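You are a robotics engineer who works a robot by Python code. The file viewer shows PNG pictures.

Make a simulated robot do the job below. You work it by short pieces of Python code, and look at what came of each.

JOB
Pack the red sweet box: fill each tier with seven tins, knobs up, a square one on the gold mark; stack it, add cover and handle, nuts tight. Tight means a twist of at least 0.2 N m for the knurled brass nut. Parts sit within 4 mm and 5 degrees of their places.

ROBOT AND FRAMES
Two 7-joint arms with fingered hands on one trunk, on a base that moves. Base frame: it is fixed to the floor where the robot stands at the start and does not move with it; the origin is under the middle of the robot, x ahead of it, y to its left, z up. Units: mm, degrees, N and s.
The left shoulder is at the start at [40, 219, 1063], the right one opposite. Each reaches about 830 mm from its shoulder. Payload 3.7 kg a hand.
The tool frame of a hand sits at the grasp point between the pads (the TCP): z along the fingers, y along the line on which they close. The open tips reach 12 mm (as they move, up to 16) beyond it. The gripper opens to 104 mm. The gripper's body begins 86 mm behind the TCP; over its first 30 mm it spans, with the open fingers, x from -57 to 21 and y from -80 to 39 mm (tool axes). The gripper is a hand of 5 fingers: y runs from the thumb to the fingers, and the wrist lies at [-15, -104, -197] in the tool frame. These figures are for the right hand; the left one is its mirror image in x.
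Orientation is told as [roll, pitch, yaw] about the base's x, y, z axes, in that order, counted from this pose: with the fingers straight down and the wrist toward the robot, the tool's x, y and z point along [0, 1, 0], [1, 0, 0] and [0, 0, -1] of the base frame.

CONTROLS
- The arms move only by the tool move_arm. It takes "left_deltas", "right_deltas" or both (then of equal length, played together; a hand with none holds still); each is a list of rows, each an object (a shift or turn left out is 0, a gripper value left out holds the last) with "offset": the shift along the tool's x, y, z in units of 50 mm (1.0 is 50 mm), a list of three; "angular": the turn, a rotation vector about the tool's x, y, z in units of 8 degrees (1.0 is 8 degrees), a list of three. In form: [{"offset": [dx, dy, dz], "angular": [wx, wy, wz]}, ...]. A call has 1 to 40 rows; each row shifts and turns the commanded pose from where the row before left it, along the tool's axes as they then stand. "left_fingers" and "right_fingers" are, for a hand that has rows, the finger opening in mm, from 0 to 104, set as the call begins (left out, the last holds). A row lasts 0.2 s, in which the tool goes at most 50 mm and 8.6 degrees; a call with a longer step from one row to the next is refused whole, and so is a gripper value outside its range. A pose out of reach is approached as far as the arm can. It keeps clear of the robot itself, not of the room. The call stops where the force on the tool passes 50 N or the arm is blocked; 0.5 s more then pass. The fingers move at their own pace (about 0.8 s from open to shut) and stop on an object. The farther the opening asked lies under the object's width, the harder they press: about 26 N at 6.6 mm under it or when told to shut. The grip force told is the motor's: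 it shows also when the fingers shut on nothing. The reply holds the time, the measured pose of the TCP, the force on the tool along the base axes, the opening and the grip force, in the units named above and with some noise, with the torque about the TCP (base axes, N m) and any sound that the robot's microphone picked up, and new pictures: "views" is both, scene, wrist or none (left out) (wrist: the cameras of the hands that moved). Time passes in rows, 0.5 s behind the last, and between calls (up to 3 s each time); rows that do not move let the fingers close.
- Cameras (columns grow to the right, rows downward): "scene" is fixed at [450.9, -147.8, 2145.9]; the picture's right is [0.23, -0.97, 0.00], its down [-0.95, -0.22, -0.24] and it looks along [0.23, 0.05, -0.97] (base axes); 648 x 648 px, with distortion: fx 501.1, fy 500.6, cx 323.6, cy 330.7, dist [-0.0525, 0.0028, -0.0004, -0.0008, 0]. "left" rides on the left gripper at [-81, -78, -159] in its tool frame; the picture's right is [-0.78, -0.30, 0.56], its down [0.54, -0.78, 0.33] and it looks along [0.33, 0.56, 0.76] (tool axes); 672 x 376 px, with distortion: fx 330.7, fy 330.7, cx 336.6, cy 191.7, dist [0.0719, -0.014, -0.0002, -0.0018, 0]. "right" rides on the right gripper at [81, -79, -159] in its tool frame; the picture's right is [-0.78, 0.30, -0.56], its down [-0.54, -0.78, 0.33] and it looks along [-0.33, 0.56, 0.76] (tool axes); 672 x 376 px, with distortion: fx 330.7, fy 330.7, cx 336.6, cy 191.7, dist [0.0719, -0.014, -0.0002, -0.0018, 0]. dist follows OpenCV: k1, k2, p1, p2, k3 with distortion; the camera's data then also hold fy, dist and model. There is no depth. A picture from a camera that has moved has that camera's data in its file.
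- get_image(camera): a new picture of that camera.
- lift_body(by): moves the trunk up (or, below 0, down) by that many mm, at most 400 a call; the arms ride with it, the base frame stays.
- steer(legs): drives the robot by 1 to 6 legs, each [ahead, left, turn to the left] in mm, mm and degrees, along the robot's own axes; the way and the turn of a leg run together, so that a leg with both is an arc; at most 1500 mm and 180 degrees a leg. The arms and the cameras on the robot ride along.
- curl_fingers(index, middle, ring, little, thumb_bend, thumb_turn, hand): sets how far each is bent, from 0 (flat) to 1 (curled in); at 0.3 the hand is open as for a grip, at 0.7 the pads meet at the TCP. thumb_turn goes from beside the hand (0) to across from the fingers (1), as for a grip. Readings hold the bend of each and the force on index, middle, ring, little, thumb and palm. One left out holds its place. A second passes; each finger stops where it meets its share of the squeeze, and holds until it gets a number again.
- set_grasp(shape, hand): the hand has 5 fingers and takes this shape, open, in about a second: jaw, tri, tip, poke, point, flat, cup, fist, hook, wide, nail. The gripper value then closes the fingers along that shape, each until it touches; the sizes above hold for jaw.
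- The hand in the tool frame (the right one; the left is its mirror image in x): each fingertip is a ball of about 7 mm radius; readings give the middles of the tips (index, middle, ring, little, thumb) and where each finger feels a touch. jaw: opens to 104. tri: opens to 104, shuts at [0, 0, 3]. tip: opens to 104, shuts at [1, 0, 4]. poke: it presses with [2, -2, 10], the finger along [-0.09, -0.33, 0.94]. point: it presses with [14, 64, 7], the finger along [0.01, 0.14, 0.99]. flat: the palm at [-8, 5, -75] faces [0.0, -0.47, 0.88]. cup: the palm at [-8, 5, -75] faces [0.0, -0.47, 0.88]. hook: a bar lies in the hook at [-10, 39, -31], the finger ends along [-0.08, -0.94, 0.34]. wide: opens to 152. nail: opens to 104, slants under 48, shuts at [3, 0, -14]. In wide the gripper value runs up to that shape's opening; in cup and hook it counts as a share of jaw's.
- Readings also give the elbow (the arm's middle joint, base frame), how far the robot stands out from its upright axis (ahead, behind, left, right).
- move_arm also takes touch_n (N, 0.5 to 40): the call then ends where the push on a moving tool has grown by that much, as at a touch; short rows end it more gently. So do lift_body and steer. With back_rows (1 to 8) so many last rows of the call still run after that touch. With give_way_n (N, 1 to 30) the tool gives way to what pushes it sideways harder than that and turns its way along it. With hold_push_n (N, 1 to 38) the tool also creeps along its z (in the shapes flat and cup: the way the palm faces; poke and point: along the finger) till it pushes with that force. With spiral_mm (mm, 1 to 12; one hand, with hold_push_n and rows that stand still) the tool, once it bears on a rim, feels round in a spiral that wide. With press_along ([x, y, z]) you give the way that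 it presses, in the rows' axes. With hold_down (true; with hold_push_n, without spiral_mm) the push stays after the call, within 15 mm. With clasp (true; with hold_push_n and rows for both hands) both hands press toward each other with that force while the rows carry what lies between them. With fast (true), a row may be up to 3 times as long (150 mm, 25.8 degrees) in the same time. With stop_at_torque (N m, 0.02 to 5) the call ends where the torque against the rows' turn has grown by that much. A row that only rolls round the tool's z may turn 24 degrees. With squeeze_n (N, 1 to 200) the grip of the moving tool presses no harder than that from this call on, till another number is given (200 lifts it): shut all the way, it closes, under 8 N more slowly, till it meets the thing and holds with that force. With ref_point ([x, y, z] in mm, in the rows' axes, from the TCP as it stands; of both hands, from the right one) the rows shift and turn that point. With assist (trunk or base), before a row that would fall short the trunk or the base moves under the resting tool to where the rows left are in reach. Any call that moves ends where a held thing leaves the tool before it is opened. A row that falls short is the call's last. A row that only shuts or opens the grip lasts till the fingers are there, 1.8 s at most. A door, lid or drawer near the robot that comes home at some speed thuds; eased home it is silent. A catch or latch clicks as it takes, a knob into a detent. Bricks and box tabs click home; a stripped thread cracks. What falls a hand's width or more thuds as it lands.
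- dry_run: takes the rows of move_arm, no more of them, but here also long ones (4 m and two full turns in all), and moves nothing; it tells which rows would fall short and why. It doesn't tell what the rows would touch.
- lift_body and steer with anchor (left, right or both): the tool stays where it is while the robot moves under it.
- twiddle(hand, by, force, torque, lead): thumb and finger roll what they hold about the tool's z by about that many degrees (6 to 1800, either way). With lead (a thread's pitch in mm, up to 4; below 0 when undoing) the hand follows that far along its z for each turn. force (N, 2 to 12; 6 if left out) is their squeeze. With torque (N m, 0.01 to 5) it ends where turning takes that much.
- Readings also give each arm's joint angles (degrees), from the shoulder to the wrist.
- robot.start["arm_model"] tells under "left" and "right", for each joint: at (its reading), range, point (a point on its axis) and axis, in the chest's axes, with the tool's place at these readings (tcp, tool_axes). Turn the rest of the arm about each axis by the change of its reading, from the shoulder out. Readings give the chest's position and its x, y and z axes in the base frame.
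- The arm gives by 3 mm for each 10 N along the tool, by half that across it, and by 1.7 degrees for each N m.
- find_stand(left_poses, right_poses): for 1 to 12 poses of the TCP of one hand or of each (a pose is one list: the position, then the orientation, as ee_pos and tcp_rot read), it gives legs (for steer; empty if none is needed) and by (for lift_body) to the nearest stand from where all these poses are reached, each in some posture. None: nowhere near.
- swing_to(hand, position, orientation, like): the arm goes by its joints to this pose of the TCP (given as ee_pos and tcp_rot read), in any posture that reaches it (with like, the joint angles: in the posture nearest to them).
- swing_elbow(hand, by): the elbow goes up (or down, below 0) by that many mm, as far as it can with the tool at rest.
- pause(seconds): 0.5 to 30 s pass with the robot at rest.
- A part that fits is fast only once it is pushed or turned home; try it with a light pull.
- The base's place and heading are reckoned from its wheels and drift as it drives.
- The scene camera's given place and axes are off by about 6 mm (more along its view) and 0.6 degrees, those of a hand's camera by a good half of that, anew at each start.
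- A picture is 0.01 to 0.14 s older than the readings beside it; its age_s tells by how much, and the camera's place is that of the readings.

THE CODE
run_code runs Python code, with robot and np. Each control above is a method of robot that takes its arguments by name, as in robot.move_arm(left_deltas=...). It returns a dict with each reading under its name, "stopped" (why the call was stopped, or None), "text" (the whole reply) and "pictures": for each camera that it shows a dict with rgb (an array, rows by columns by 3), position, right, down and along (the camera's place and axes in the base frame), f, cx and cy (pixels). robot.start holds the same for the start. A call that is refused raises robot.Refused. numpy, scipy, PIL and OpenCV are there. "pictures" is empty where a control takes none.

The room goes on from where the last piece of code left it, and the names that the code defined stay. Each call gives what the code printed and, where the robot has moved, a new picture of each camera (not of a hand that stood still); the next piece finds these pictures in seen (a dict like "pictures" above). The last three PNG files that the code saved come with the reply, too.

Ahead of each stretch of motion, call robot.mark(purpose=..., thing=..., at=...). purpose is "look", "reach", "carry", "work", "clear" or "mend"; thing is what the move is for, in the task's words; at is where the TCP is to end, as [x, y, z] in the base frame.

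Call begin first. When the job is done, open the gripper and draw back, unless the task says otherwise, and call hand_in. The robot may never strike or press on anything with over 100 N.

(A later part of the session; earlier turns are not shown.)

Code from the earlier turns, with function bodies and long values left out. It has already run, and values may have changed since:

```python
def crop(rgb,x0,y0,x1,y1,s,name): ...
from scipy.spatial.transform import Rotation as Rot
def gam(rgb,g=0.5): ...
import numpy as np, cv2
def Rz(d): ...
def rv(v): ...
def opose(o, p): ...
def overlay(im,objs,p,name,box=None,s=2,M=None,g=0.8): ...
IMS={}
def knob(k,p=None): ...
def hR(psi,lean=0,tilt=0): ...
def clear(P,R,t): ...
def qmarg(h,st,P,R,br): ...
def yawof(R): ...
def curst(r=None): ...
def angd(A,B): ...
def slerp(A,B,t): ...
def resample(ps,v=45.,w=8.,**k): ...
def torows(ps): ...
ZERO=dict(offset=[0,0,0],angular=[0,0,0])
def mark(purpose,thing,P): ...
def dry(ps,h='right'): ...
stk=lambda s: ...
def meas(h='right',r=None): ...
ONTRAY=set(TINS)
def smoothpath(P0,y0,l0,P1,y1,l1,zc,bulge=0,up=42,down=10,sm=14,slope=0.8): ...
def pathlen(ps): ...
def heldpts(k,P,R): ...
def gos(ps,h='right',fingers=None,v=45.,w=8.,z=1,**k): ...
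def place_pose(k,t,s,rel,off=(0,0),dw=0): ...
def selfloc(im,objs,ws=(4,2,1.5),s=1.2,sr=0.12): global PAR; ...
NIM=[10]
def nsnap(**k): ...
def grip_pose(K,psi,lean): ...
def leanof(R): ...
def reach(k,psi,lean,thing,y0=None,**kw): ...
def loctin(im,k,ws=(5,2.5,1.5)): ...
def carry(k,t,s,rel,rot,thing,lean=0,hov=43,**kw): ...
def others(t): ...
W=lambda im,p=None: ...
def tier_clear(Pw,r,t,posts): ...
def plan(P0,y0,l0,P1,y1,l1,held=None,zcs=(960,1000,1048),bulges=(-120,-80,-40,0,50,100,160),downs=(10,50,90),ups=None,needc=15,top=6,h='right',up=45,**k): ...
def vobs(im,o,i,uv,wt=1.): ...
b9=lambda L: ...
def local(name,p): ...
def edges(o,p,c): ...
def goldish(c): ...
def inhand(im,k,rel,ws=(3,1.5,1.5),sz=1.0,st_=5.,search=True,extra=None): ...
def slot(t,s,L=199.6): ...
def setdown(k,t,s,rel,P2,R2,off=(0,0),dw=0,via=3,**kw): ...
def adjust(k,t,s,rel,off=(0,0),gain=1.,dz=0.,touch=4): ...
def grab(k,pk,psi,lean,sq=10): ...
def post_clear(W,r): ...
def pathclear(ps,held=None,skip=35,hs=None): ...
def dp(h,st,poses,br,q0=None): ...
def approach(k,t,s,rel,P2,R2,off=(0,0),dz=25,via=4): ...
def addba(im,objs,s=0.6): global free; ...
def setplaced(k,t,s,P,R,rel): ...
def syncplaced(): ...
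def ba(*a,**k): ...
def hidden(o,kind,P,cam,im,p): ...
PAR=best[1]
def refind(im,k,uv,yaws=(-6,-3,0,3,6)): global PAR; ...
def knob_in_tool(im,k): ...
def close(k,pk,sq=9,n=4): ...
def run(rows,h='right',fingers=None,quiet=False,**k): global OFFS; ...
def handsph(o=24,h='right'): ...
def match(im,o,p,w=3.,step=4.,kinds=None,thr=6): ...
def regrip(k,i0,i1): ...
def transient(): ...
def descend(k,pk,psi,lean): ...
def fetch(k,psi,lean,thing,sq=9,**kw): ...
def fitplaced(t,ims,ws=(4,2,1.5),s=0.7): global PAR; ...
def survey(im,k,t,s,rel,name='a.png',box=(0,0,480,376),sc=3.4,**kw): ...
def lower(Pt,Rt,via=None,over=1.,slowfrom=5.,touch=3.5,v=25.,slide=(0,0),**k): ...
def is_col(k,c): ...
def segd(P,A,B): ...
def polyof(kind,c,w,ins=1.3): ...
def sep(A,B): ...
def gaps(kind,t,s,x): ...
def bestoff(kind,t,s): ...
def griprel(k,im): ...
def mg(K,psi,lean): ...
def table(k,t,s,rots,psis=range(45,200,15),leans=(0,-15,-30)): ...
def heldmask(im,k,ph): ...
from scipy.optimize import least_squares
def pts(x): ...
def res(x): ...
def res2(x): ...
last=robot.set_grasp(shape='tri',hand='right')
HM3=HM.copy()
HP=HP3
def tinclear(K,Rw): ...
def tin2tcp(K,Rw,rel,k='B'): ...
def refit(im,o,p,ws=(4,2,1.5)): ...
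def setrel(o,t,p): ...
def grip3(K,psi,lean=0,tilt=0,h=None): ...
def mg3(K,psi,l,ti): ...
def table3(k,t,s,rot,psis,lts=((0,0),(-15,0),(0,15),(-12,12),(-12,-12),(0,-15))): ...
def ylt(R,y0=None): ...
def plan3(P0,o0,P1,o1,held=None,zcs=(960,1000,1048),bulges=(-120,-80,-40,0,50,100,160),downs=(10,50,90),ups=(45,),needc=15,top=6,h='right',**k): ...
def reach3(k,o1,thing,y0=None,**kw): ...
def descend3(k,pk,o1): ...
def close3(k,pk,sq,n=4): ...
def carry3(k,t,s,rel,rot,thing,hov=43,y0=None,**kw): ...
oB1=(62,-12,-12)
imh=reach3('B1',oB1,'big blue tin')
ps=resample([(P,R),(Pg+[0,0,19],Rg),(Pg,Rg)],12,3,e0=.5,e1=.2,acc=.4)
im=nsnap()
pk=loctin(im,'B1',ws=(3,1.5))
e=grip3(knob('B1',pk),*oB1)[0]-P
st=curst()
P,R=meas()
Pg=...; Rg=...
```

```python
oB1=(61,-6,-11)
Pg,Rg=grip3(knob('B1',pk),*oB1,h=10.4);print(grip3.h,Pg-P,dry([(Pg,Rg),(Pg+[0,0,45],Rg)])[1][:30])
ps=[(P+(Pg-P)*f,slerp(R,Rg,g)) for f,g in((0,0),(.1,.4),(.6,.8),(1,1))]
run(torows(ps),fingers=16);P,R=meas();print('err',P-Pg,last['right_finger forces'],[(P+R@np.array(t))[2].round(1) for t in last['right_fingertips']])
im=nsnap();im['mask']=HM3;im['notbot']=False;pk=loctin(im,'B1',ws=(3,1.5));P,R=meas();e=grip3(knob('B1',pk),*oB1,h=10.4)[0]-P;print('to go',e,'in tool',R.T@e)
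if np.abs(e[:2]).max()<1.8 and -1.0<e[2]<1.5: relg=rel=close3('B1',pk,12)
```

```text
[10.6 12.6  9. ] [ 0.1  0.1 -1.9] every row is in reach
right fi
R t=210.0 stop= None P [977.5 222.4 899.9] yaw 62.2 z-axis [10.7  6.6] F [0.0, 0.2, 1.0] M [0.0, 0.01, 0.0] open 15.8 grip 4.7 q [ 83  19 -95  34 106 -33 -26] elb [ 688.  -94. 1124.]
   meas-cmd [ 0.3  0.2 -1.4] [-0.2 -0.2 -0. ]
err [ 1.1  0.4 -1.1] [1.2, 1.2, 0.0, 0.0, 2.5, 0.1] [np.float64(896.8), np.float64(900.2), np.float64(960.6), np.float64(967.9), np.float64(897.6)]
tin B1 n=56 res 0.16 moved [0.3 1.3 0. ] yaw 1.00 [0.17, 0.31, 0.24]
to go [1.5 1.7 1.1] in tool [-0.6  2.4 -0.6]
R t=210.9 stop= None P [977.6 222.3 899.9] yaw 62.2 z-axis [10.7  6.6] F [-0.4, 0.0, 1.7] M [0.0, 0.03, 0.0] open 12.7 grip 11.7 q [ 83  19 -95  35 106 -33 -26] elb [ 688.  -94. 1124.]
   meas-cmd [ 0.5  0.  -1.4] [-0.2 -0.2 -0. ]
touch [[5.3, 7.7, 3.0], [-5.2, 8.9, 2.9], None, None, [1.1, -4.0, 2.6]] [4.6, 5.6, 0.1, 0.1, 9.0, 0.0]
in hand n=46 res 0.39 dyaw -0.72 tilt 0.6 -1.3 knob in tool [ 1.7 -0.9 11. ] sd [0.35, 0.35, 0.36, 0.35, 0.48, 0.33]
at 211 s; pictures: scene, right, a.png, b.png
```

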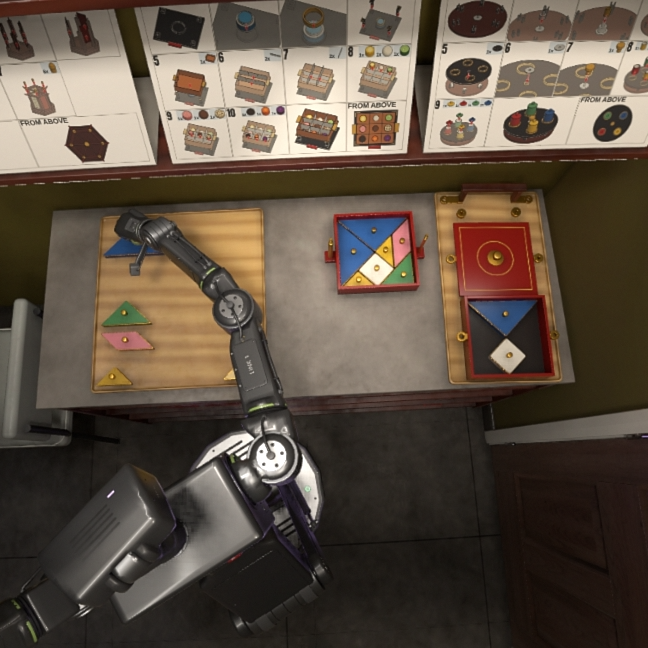

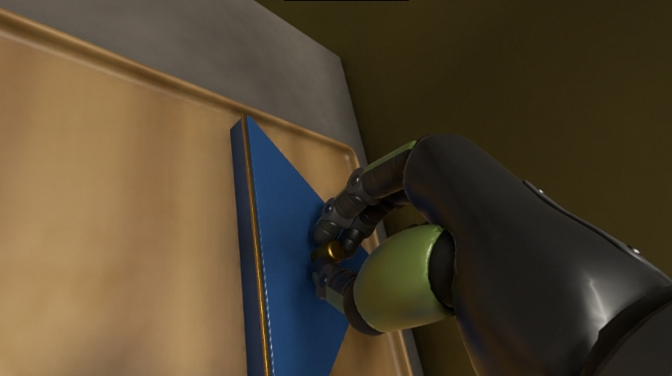

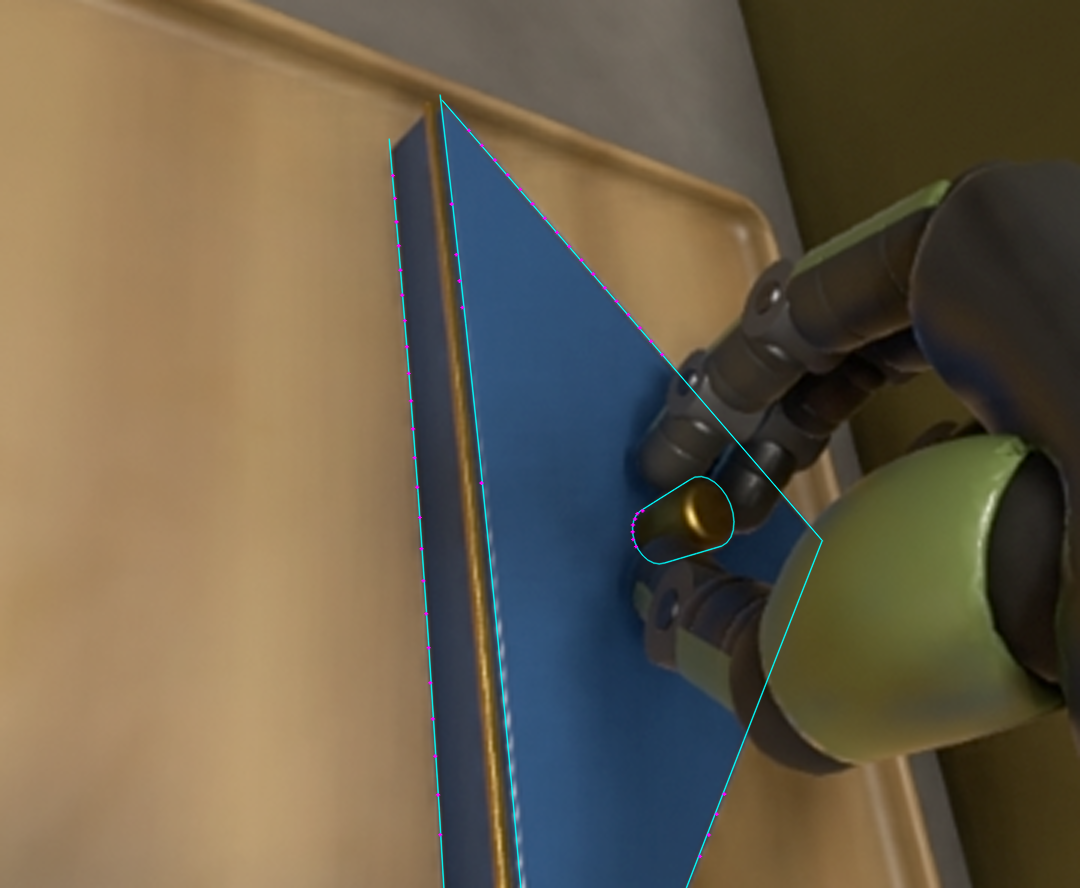

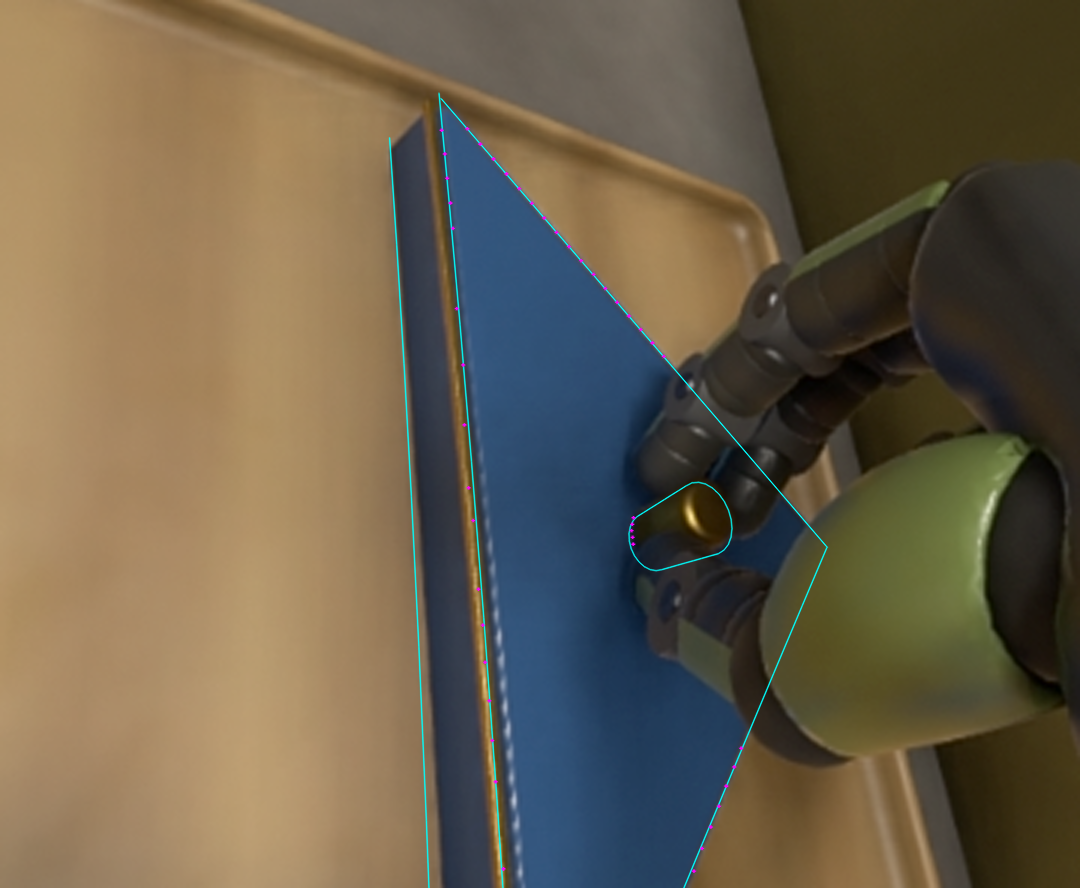

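```python
im=IMS['R%d'%NIM[0]] if isinstance(IMS,dict) else IMS[-1]
im['notbot']=False;im['mask']=HP;pk2=loctin(im,'B1',ws=(2,1.5));P,R=meas();Rw,t=opose('B1',pk2);relg=rel=(R.T@(t-P),R.T@Rw);print('knob in tool',R.T@(knob('B1',pk2)-P),last['right_fingertips'])
imp=carry3('B1','T2','Bleft',rel,-90,'big blue tin',hov=45,needc=24)
if imp is not None:
    imp['notbot']=False;rel,P2,R2=survey(imp,'B1','T2','Bleft',relg,sz=0.5,search=True)
```

```text
tin B1 n=61 res 0.16 moved [0. 0. 0.] yaw 1.14 [0.16, 0.29, 0.21]
knob in tool [ 0.7  1.7 13.2] [[6.9, 12.2, 3.0], [-9.3, 12.5, 2.7], [-24.3, -4.5, -65.3], [-36.8, -5.4, -69.1], [0.2, -9.4, 0.8]]
plan z,bulge,up,down,clear,margin,len (1000, 0, 45, 10, 51, 11, 1046) 24 ok
R t=217.2 stop= None P [ 664.8 -691.1  955.1] yaw -30.0 z-axis [  6.1 -11. ] F [-0.4, -0.1, -0.6] M [-0.01, 0.01, 0.0] open 8.5 grip 11.8 q [121 141 -87  87  58 -62  -1] elb [ 316. -456. 1040.]
   meas-cmd [-0.4  0.8 -1.1] [-0.2 -0.1  0.2]
 err [-0.2  0.4 -1.8] [6.1, 6.6, 0.0, 0.0, 8.9, 0.0] [[5.3, 6.9, 3.1], [-5.8, 7.7, 3.6], None, None, [0.2, -2.8, 3.2]]
in hand n=61 res 0.21 dyaw -5.01 tilt -10.1 -0.2 knob in tool [ 0.3  1.9 12.2] sd [0.45, 0.27, 0.46, 0.41, 0.39, 0.8]
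selfloc n=99 res 0.29 dTCP [ 0.9 -0.8  0.7] drot [-0.04, -0.01, 0.01] sd [0.53, 0.29, 0.51]
knob - slot [ 0.6 -0.7 51. ] yaw err -4.92 tilt [-10.1  -0.2]
at 217 s; pictures: scene, right, left, a.png
```

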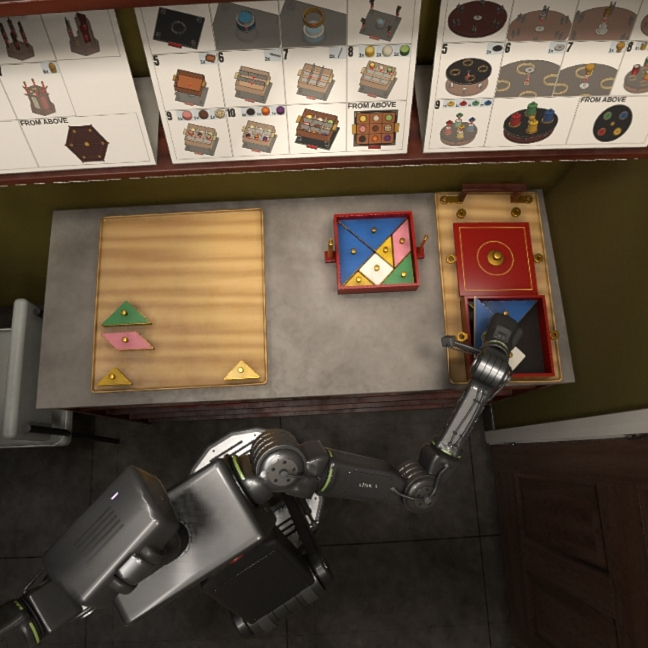

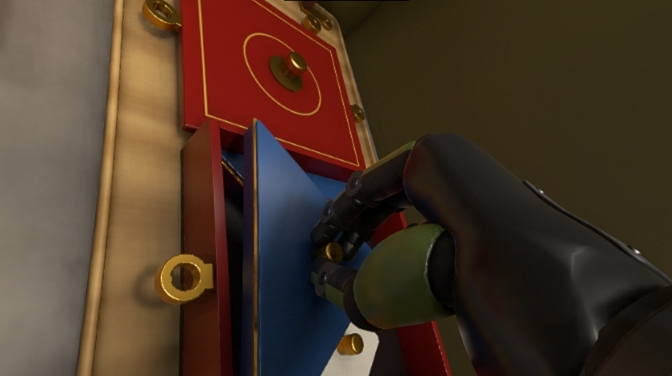

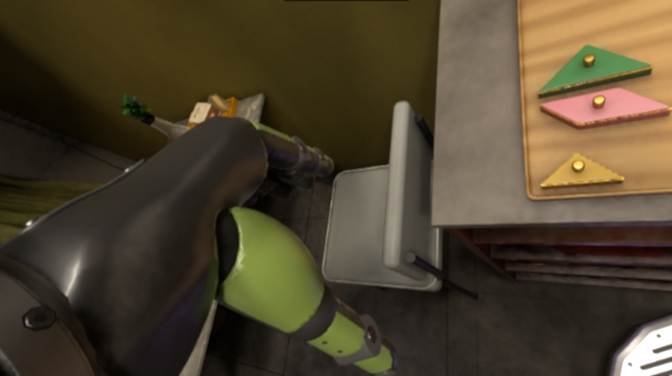

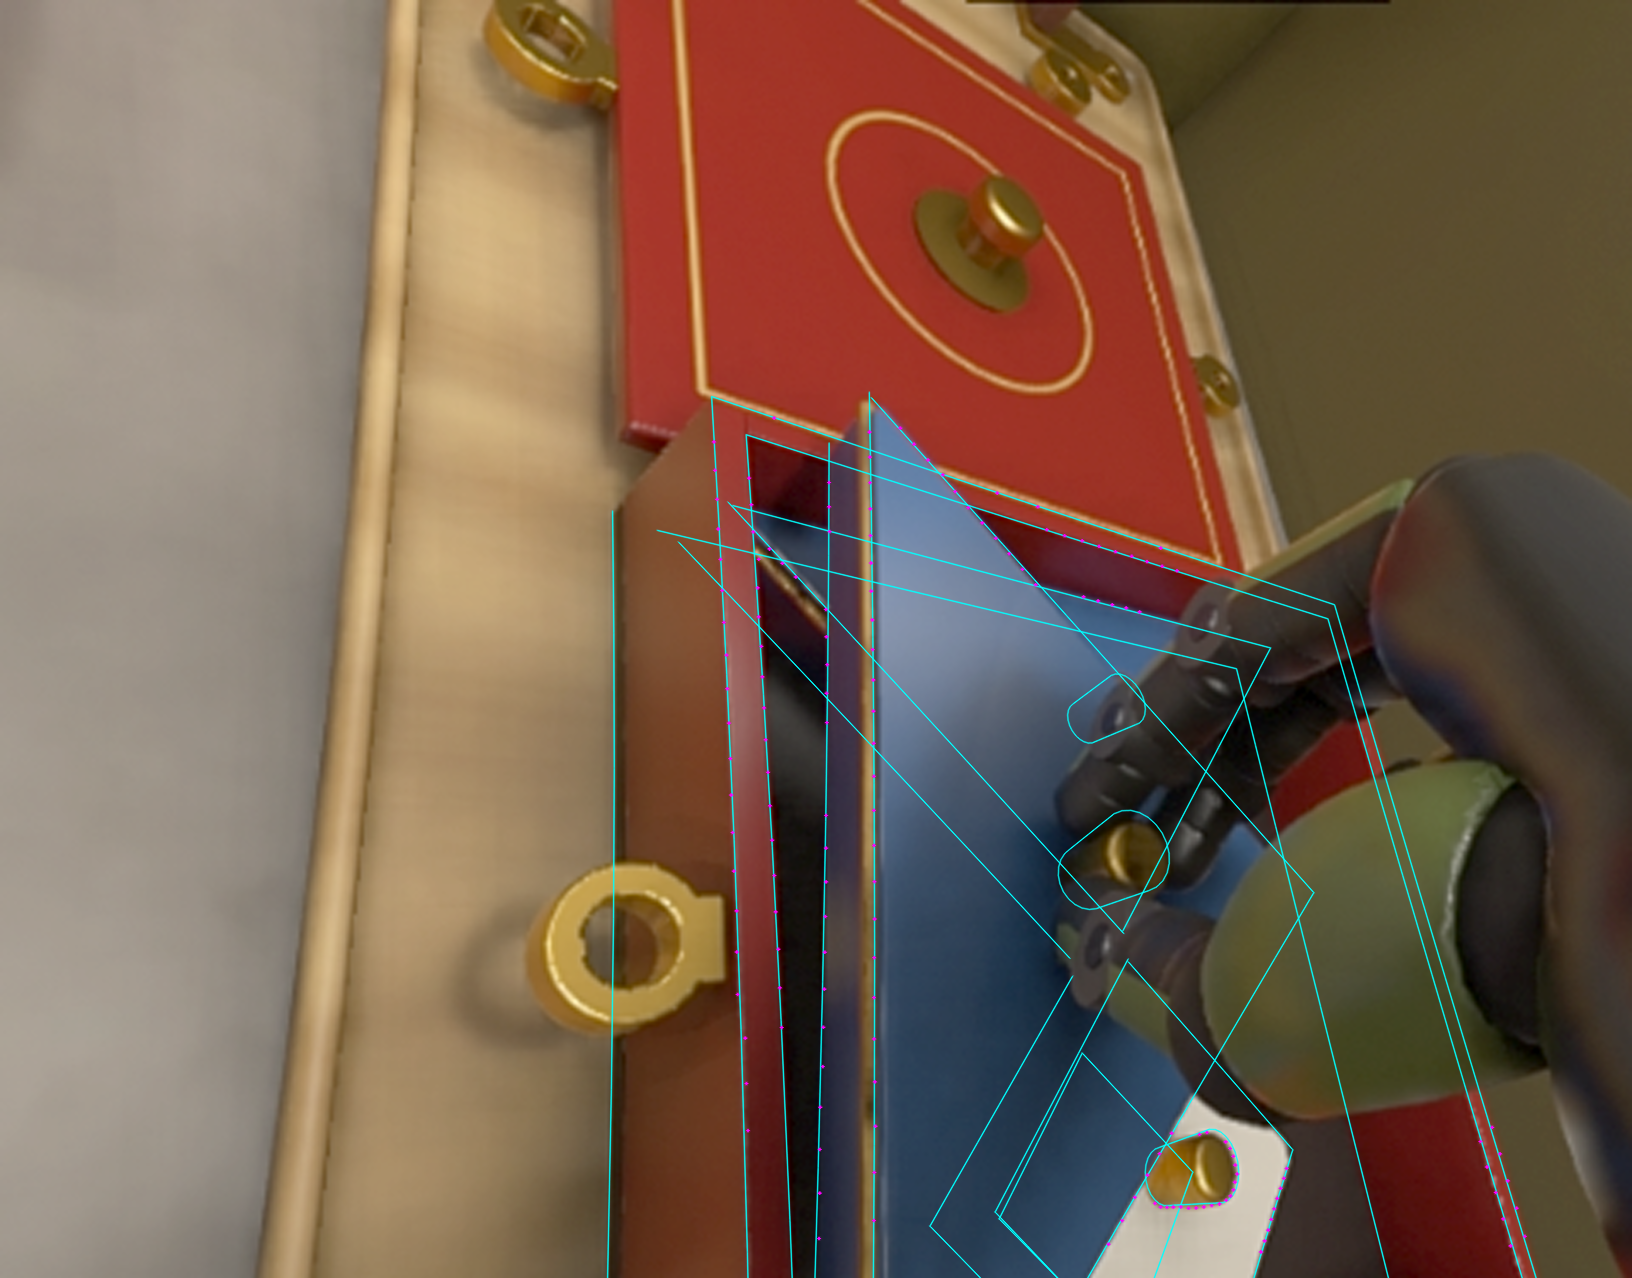

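```python
imq=nsnap();imq['notbot']=False;relb=rel
rel,P2,R2=survey(imq,'B1','T2','Bleft',relb,sz=0.4,search=False)
Pt,Rt,cen,ws=place_pose('B1','T2','Bleft',rel,(0,0),0);print(ylt(Rt),qmarg('right',curst(),Pt,Rt,0)[1].max(),clear(Pt,Rt,'T2'),dry([(Pt+[0,0,24],Rt),(Pt,Rt)])[1][:60])
if angd(rel[1],relb[1])<2:
    im2=approach('B1','T2','Bleft',rel,P2,R2,off=(0,-2.0),dz=25,via=2);im2['notbot']=True;print(last['right_finger forces'],last['right_opening'])
    rel,P2,R2=survey(im2,'B1','T2','Bleft',rel,sz=0.4,search=True)
```

```text
in hand n=58 res 0.21 dyaw 0.23 tilt -10.1 -0.5 knob in tool [ 0.2  1.7 12.4] sd [0.41, 0.25, 0.38, 0.37, 0.42, 0.7]
selfloc n=100 res 0.30 dTCP [ 0.9 -0.7  0.7] drot [-0.04, -0.02, 0.01] sd [0.53, 0.29, 0.49]
knob - slot [ 0.4 -0.8 50.8] yaw err -4.83 tilt [-10.1  -0.5]
[-26.3   2.   -5.3] 22.863555908115657 19.358313399099725 every row is in reach
right fingertips at the last pose, as 
to [ -0.4  -3.6 -25.4] turn 11.2 hand clear at end 20.4
R t=219.5 stop= None P [ 666.1 -695.1  929.6] yaw -26.8 z-axis [ 5.7 -0.3] F [0.0, -0.3, -1.9] M [-0.02, 0.04, 0.03] open 8.4 grip 11.6 q [122 137 -87  73  70 -65 -13] elb [ 338. -464. 1045.]
   meas-cmd [ 1.3  0.3 -1.2] [ 0.1 -0.1 -0.1]
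 at [ 1.7 -0.4 -0.1]
[5.9, 6.8, 0.0, 0.0, 8.9, 0.1] 8.4
in hand n=28 res 0.31 dyaw 0.51 tilt 1.0 -0.4 knob in tool [ 0.1  1.5 12.9] sd [1.86, 0.77, 0.4, 0.78, 3.19, 1.8]
selfloc n=85 res 0.24 dTCP [ 0.  -0.1  0.2] drot [-0.07, 0.08, 0.06] sd [0.5, 0.34, 0.44]
knob - slot [ 0.7 -1.7 24. ] yaw err 0.31 tilt [ 1.  -0.3]
at 220 s; pictures: scene, right, a.png
```

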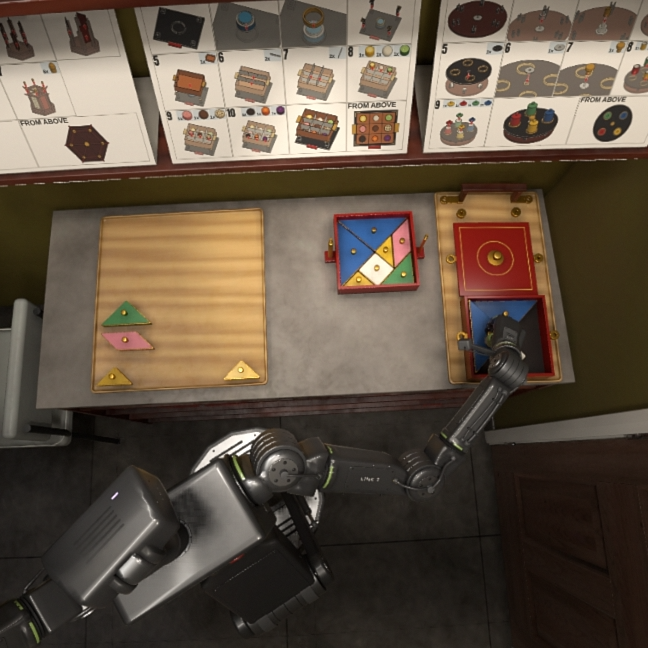

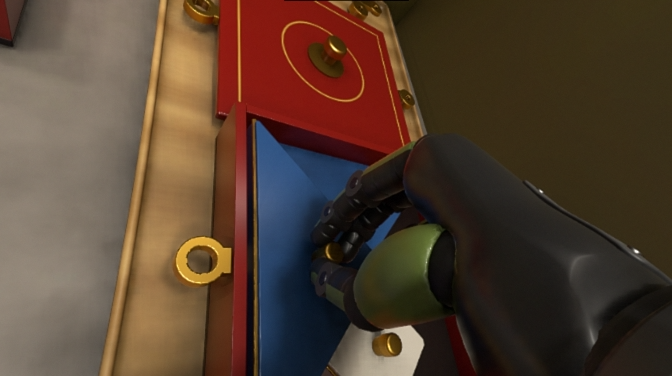

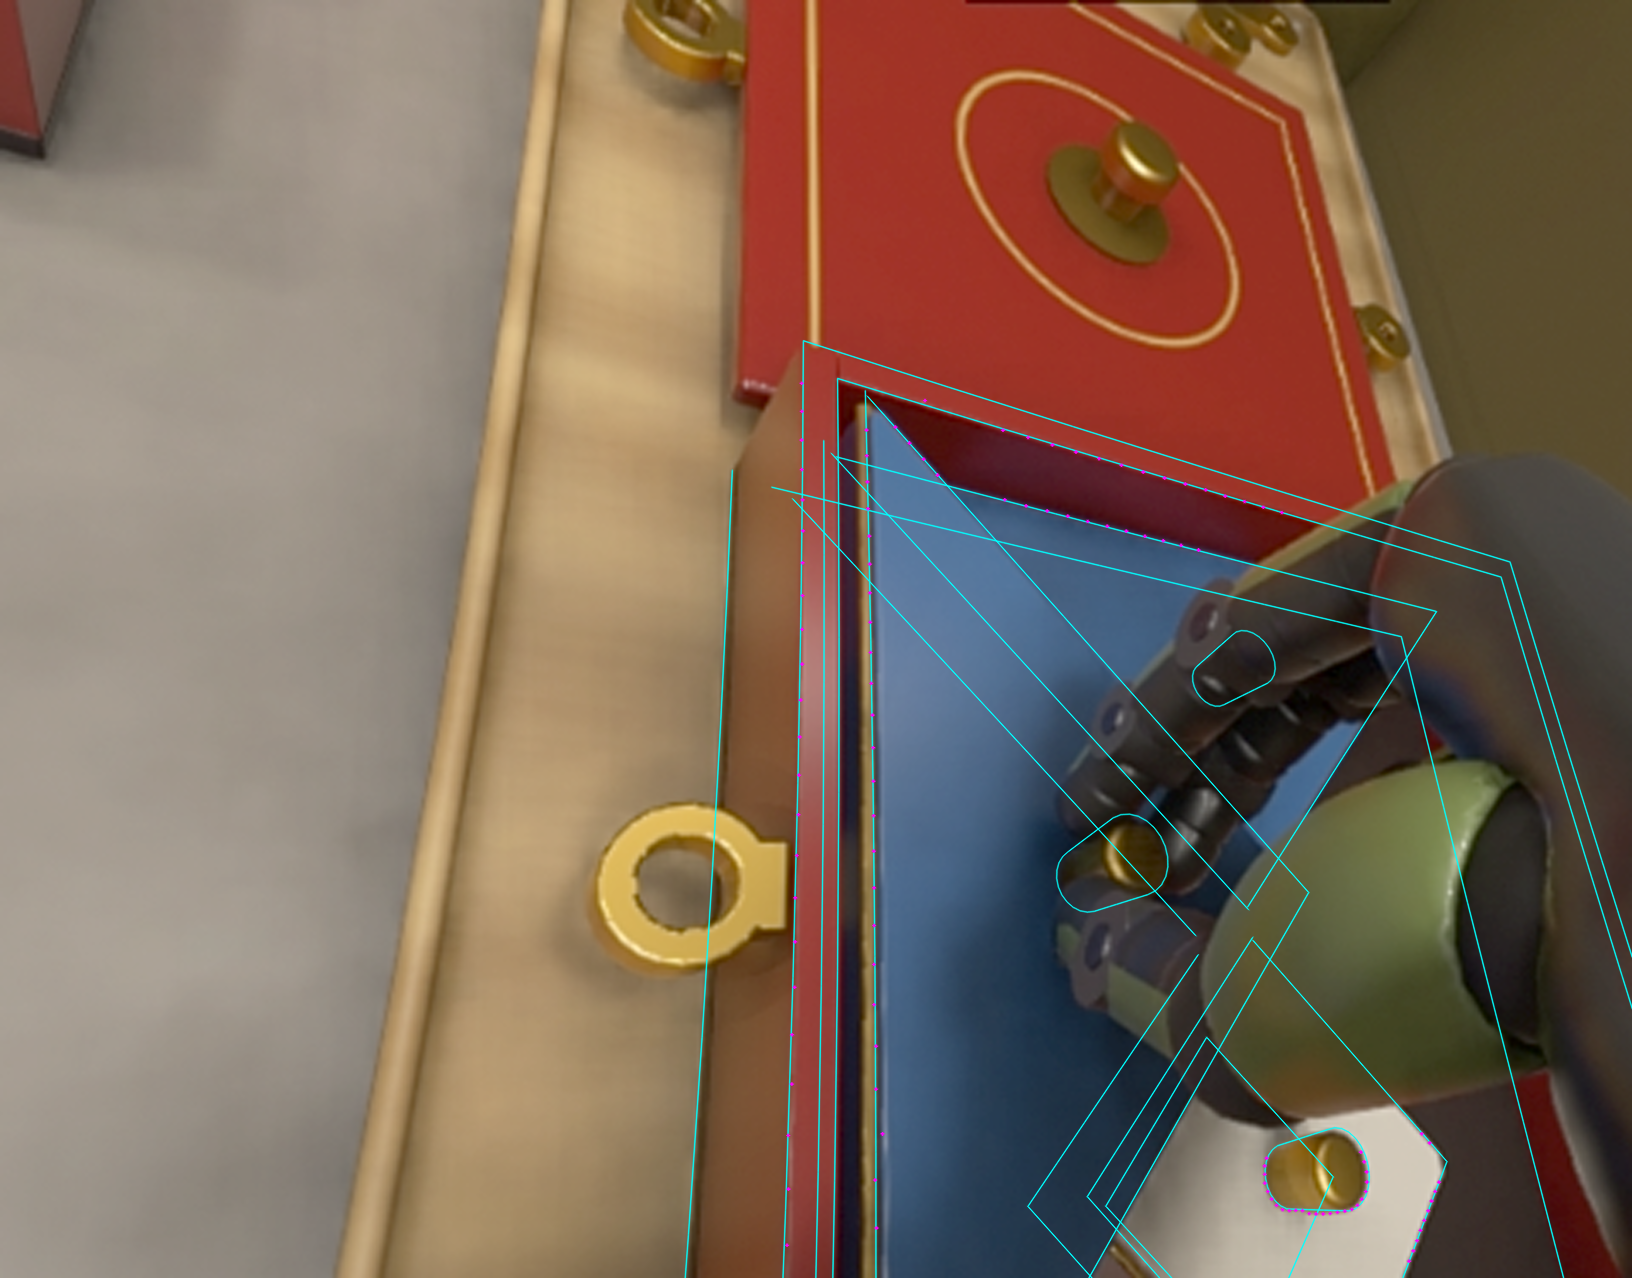

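```python
rel,P2,R2=survey(im2,'B1','T2','Bleft',relb,sz=0.3,st_=0.6,search=False);x=bestoff('B','T2','Bleft');relg=rel
im3=setdown('B1','T2','Bleft',rel,P2,R2,off=(x[0]*.7,x[1]*.7+.2),dw=x[2]*.5,via=2,v=9);im3['notbot']=True
rel,P2,R2=survey(im3,'B1','T2','Bleft',relg,sz=0.3,st_=1.,search=False)
```

```text
in hand n=29 res 0.28 dyaw 0.30 tilt 0.3 0.3 knob in tool [ 0.4  2.  12.2] sd [0.77, 0.2, 0.3, 0.26, 0.59, 0.57]
selfloc n=85 res 0.24 dTCP [ 0.  -0.1  0.2] drot [-0.07, 0.08, 0.06] sd [0.5, 0.34, 0.44]
knob - slot [ 1.1 -1.6 24.6] yaw err -0.01 tilt [0.2 0.3]
best offset [ 0.8 -0.5  0. ] gaps [5.4 7.1 2.4 2.7 2.6]
to [ -0.6   1.5 -24.7] turn 0.4 hand clear 19.3
R t=222.2 stop= stopped in row 9 (right hand): the force on the tool changed by as much as was asked; the commanded pose now lies on the row's line, as far along as the tool got P [ 663.3 -693.1  907.1] yaw -26.9 z-axis [ 5.7 -0.3] F [-0.7, -0.1, -1.9] M [0.02, 0.0, -0.05] open 7.6 grip 12.1 q [124 138 -90  73  70 -63 -14] elb [ 333. -460. 1037.]
   meas-cmd [0. 0. 0.] [0. 0. 0.]
 at [-2.2  0.4  2.2] [5.9, 7.8, 0.2, 0.0, 9.2, 0.0]
in hand n=15 res 0.28 dyaw -1.09 tilt 0.6 0.4 knob in tool [-0.6  0.  12.1] sd [0.78, 0.5, 0.3, 1.0, 0.96, 0.97]
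selfloc n=79 res 0.20 dTCP [ 1.4 -0.9 -0.8] drot [-0.02, 0.04, 0.08] sd [0.47, 0.41, 0.41]
knob - slot [-2.6 -0.5  1.1] yaw err -1.17 tilt [0.6 0.5]
at 222 s; pictures: scene, right, a.png
```

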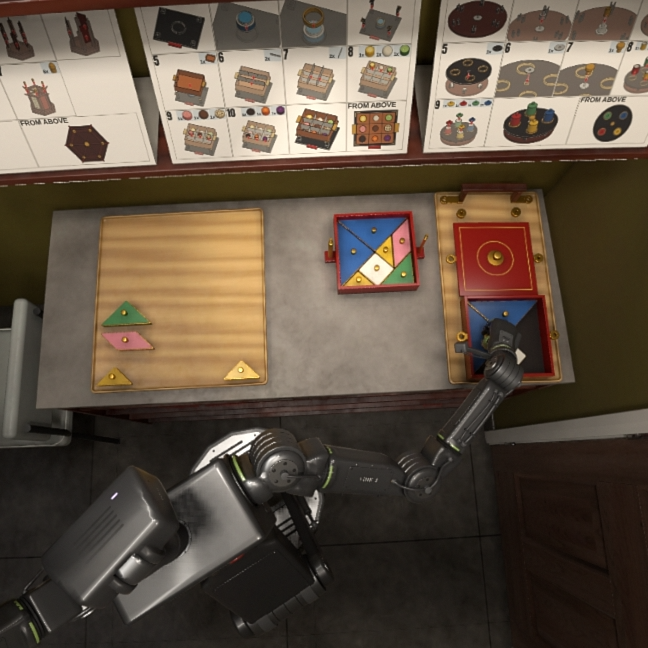

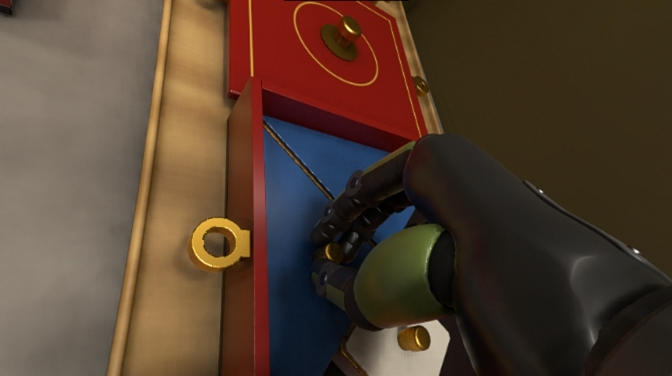

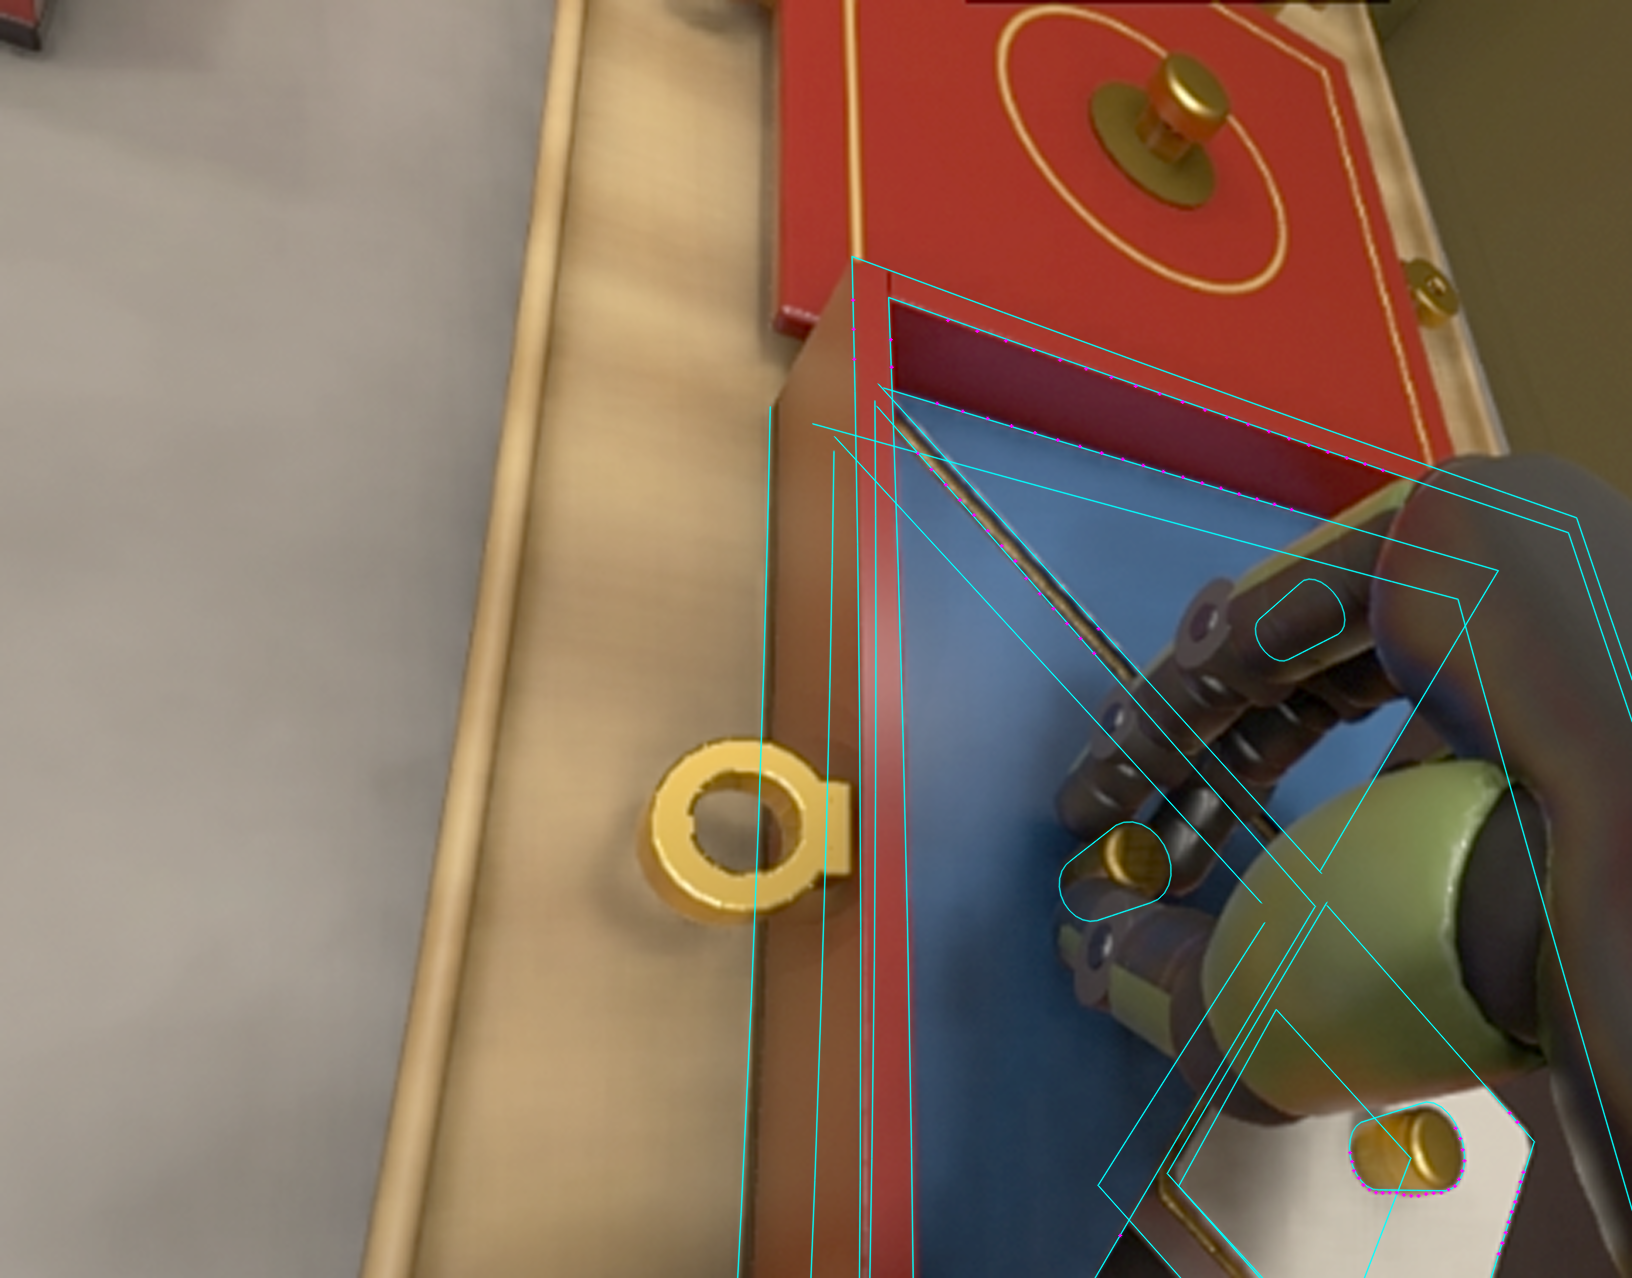

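```python
def evalrel(k,t,s,rel,P2,R2):
    c=P2+R2@rel[0];Rw=R2@rel[1];w=np.degrees(np.arctan2(Rw[1,0],Rw[0,0]));v=np.degrees(Rot.from_matrix(Rw@Rz(w).T).as_rotvec())
    Ks,ws=slot(t,s);per={'W':90,'P':180}.get(s,360);e=c+Rw@[PAR['ko'+k[0]],0,0]-Ks;ew=(w-ws+per/2)%per-per/2
    print('knob - slot',e,'yaw err %.2f'%ew,'tilt',v[:2]);survey.e=(e,ew,v)
    p=dict(selfloc.p);o=k+'_h';p.update({o+'.a':c[0],o+'.b':c[1],o+'.z':c[2],o+'.w':w,o+'.rx':v[0],o+'.ry':v[1]});return p
p=evalrel('B1','T2','Bleft',relg,P2,R2)
overlay(im3,['B1_h','W2_p','B3_p'],p,'a.png',(240,100,460,376),5,None,g=0.6)
crop(gam(im3['c']['rgb'],0.6),240,100,460,376,5,'b.png');crop(gam(im2['c']['rgb'],0.6),240,100,460,376,5,'c.png')
```

```text
knob - slot [-0.3 -0.4  1.1] yaw err -0.08 tilt [0.2 0.3]
at 222 s; pictures: a.png, b.png, c.png
```

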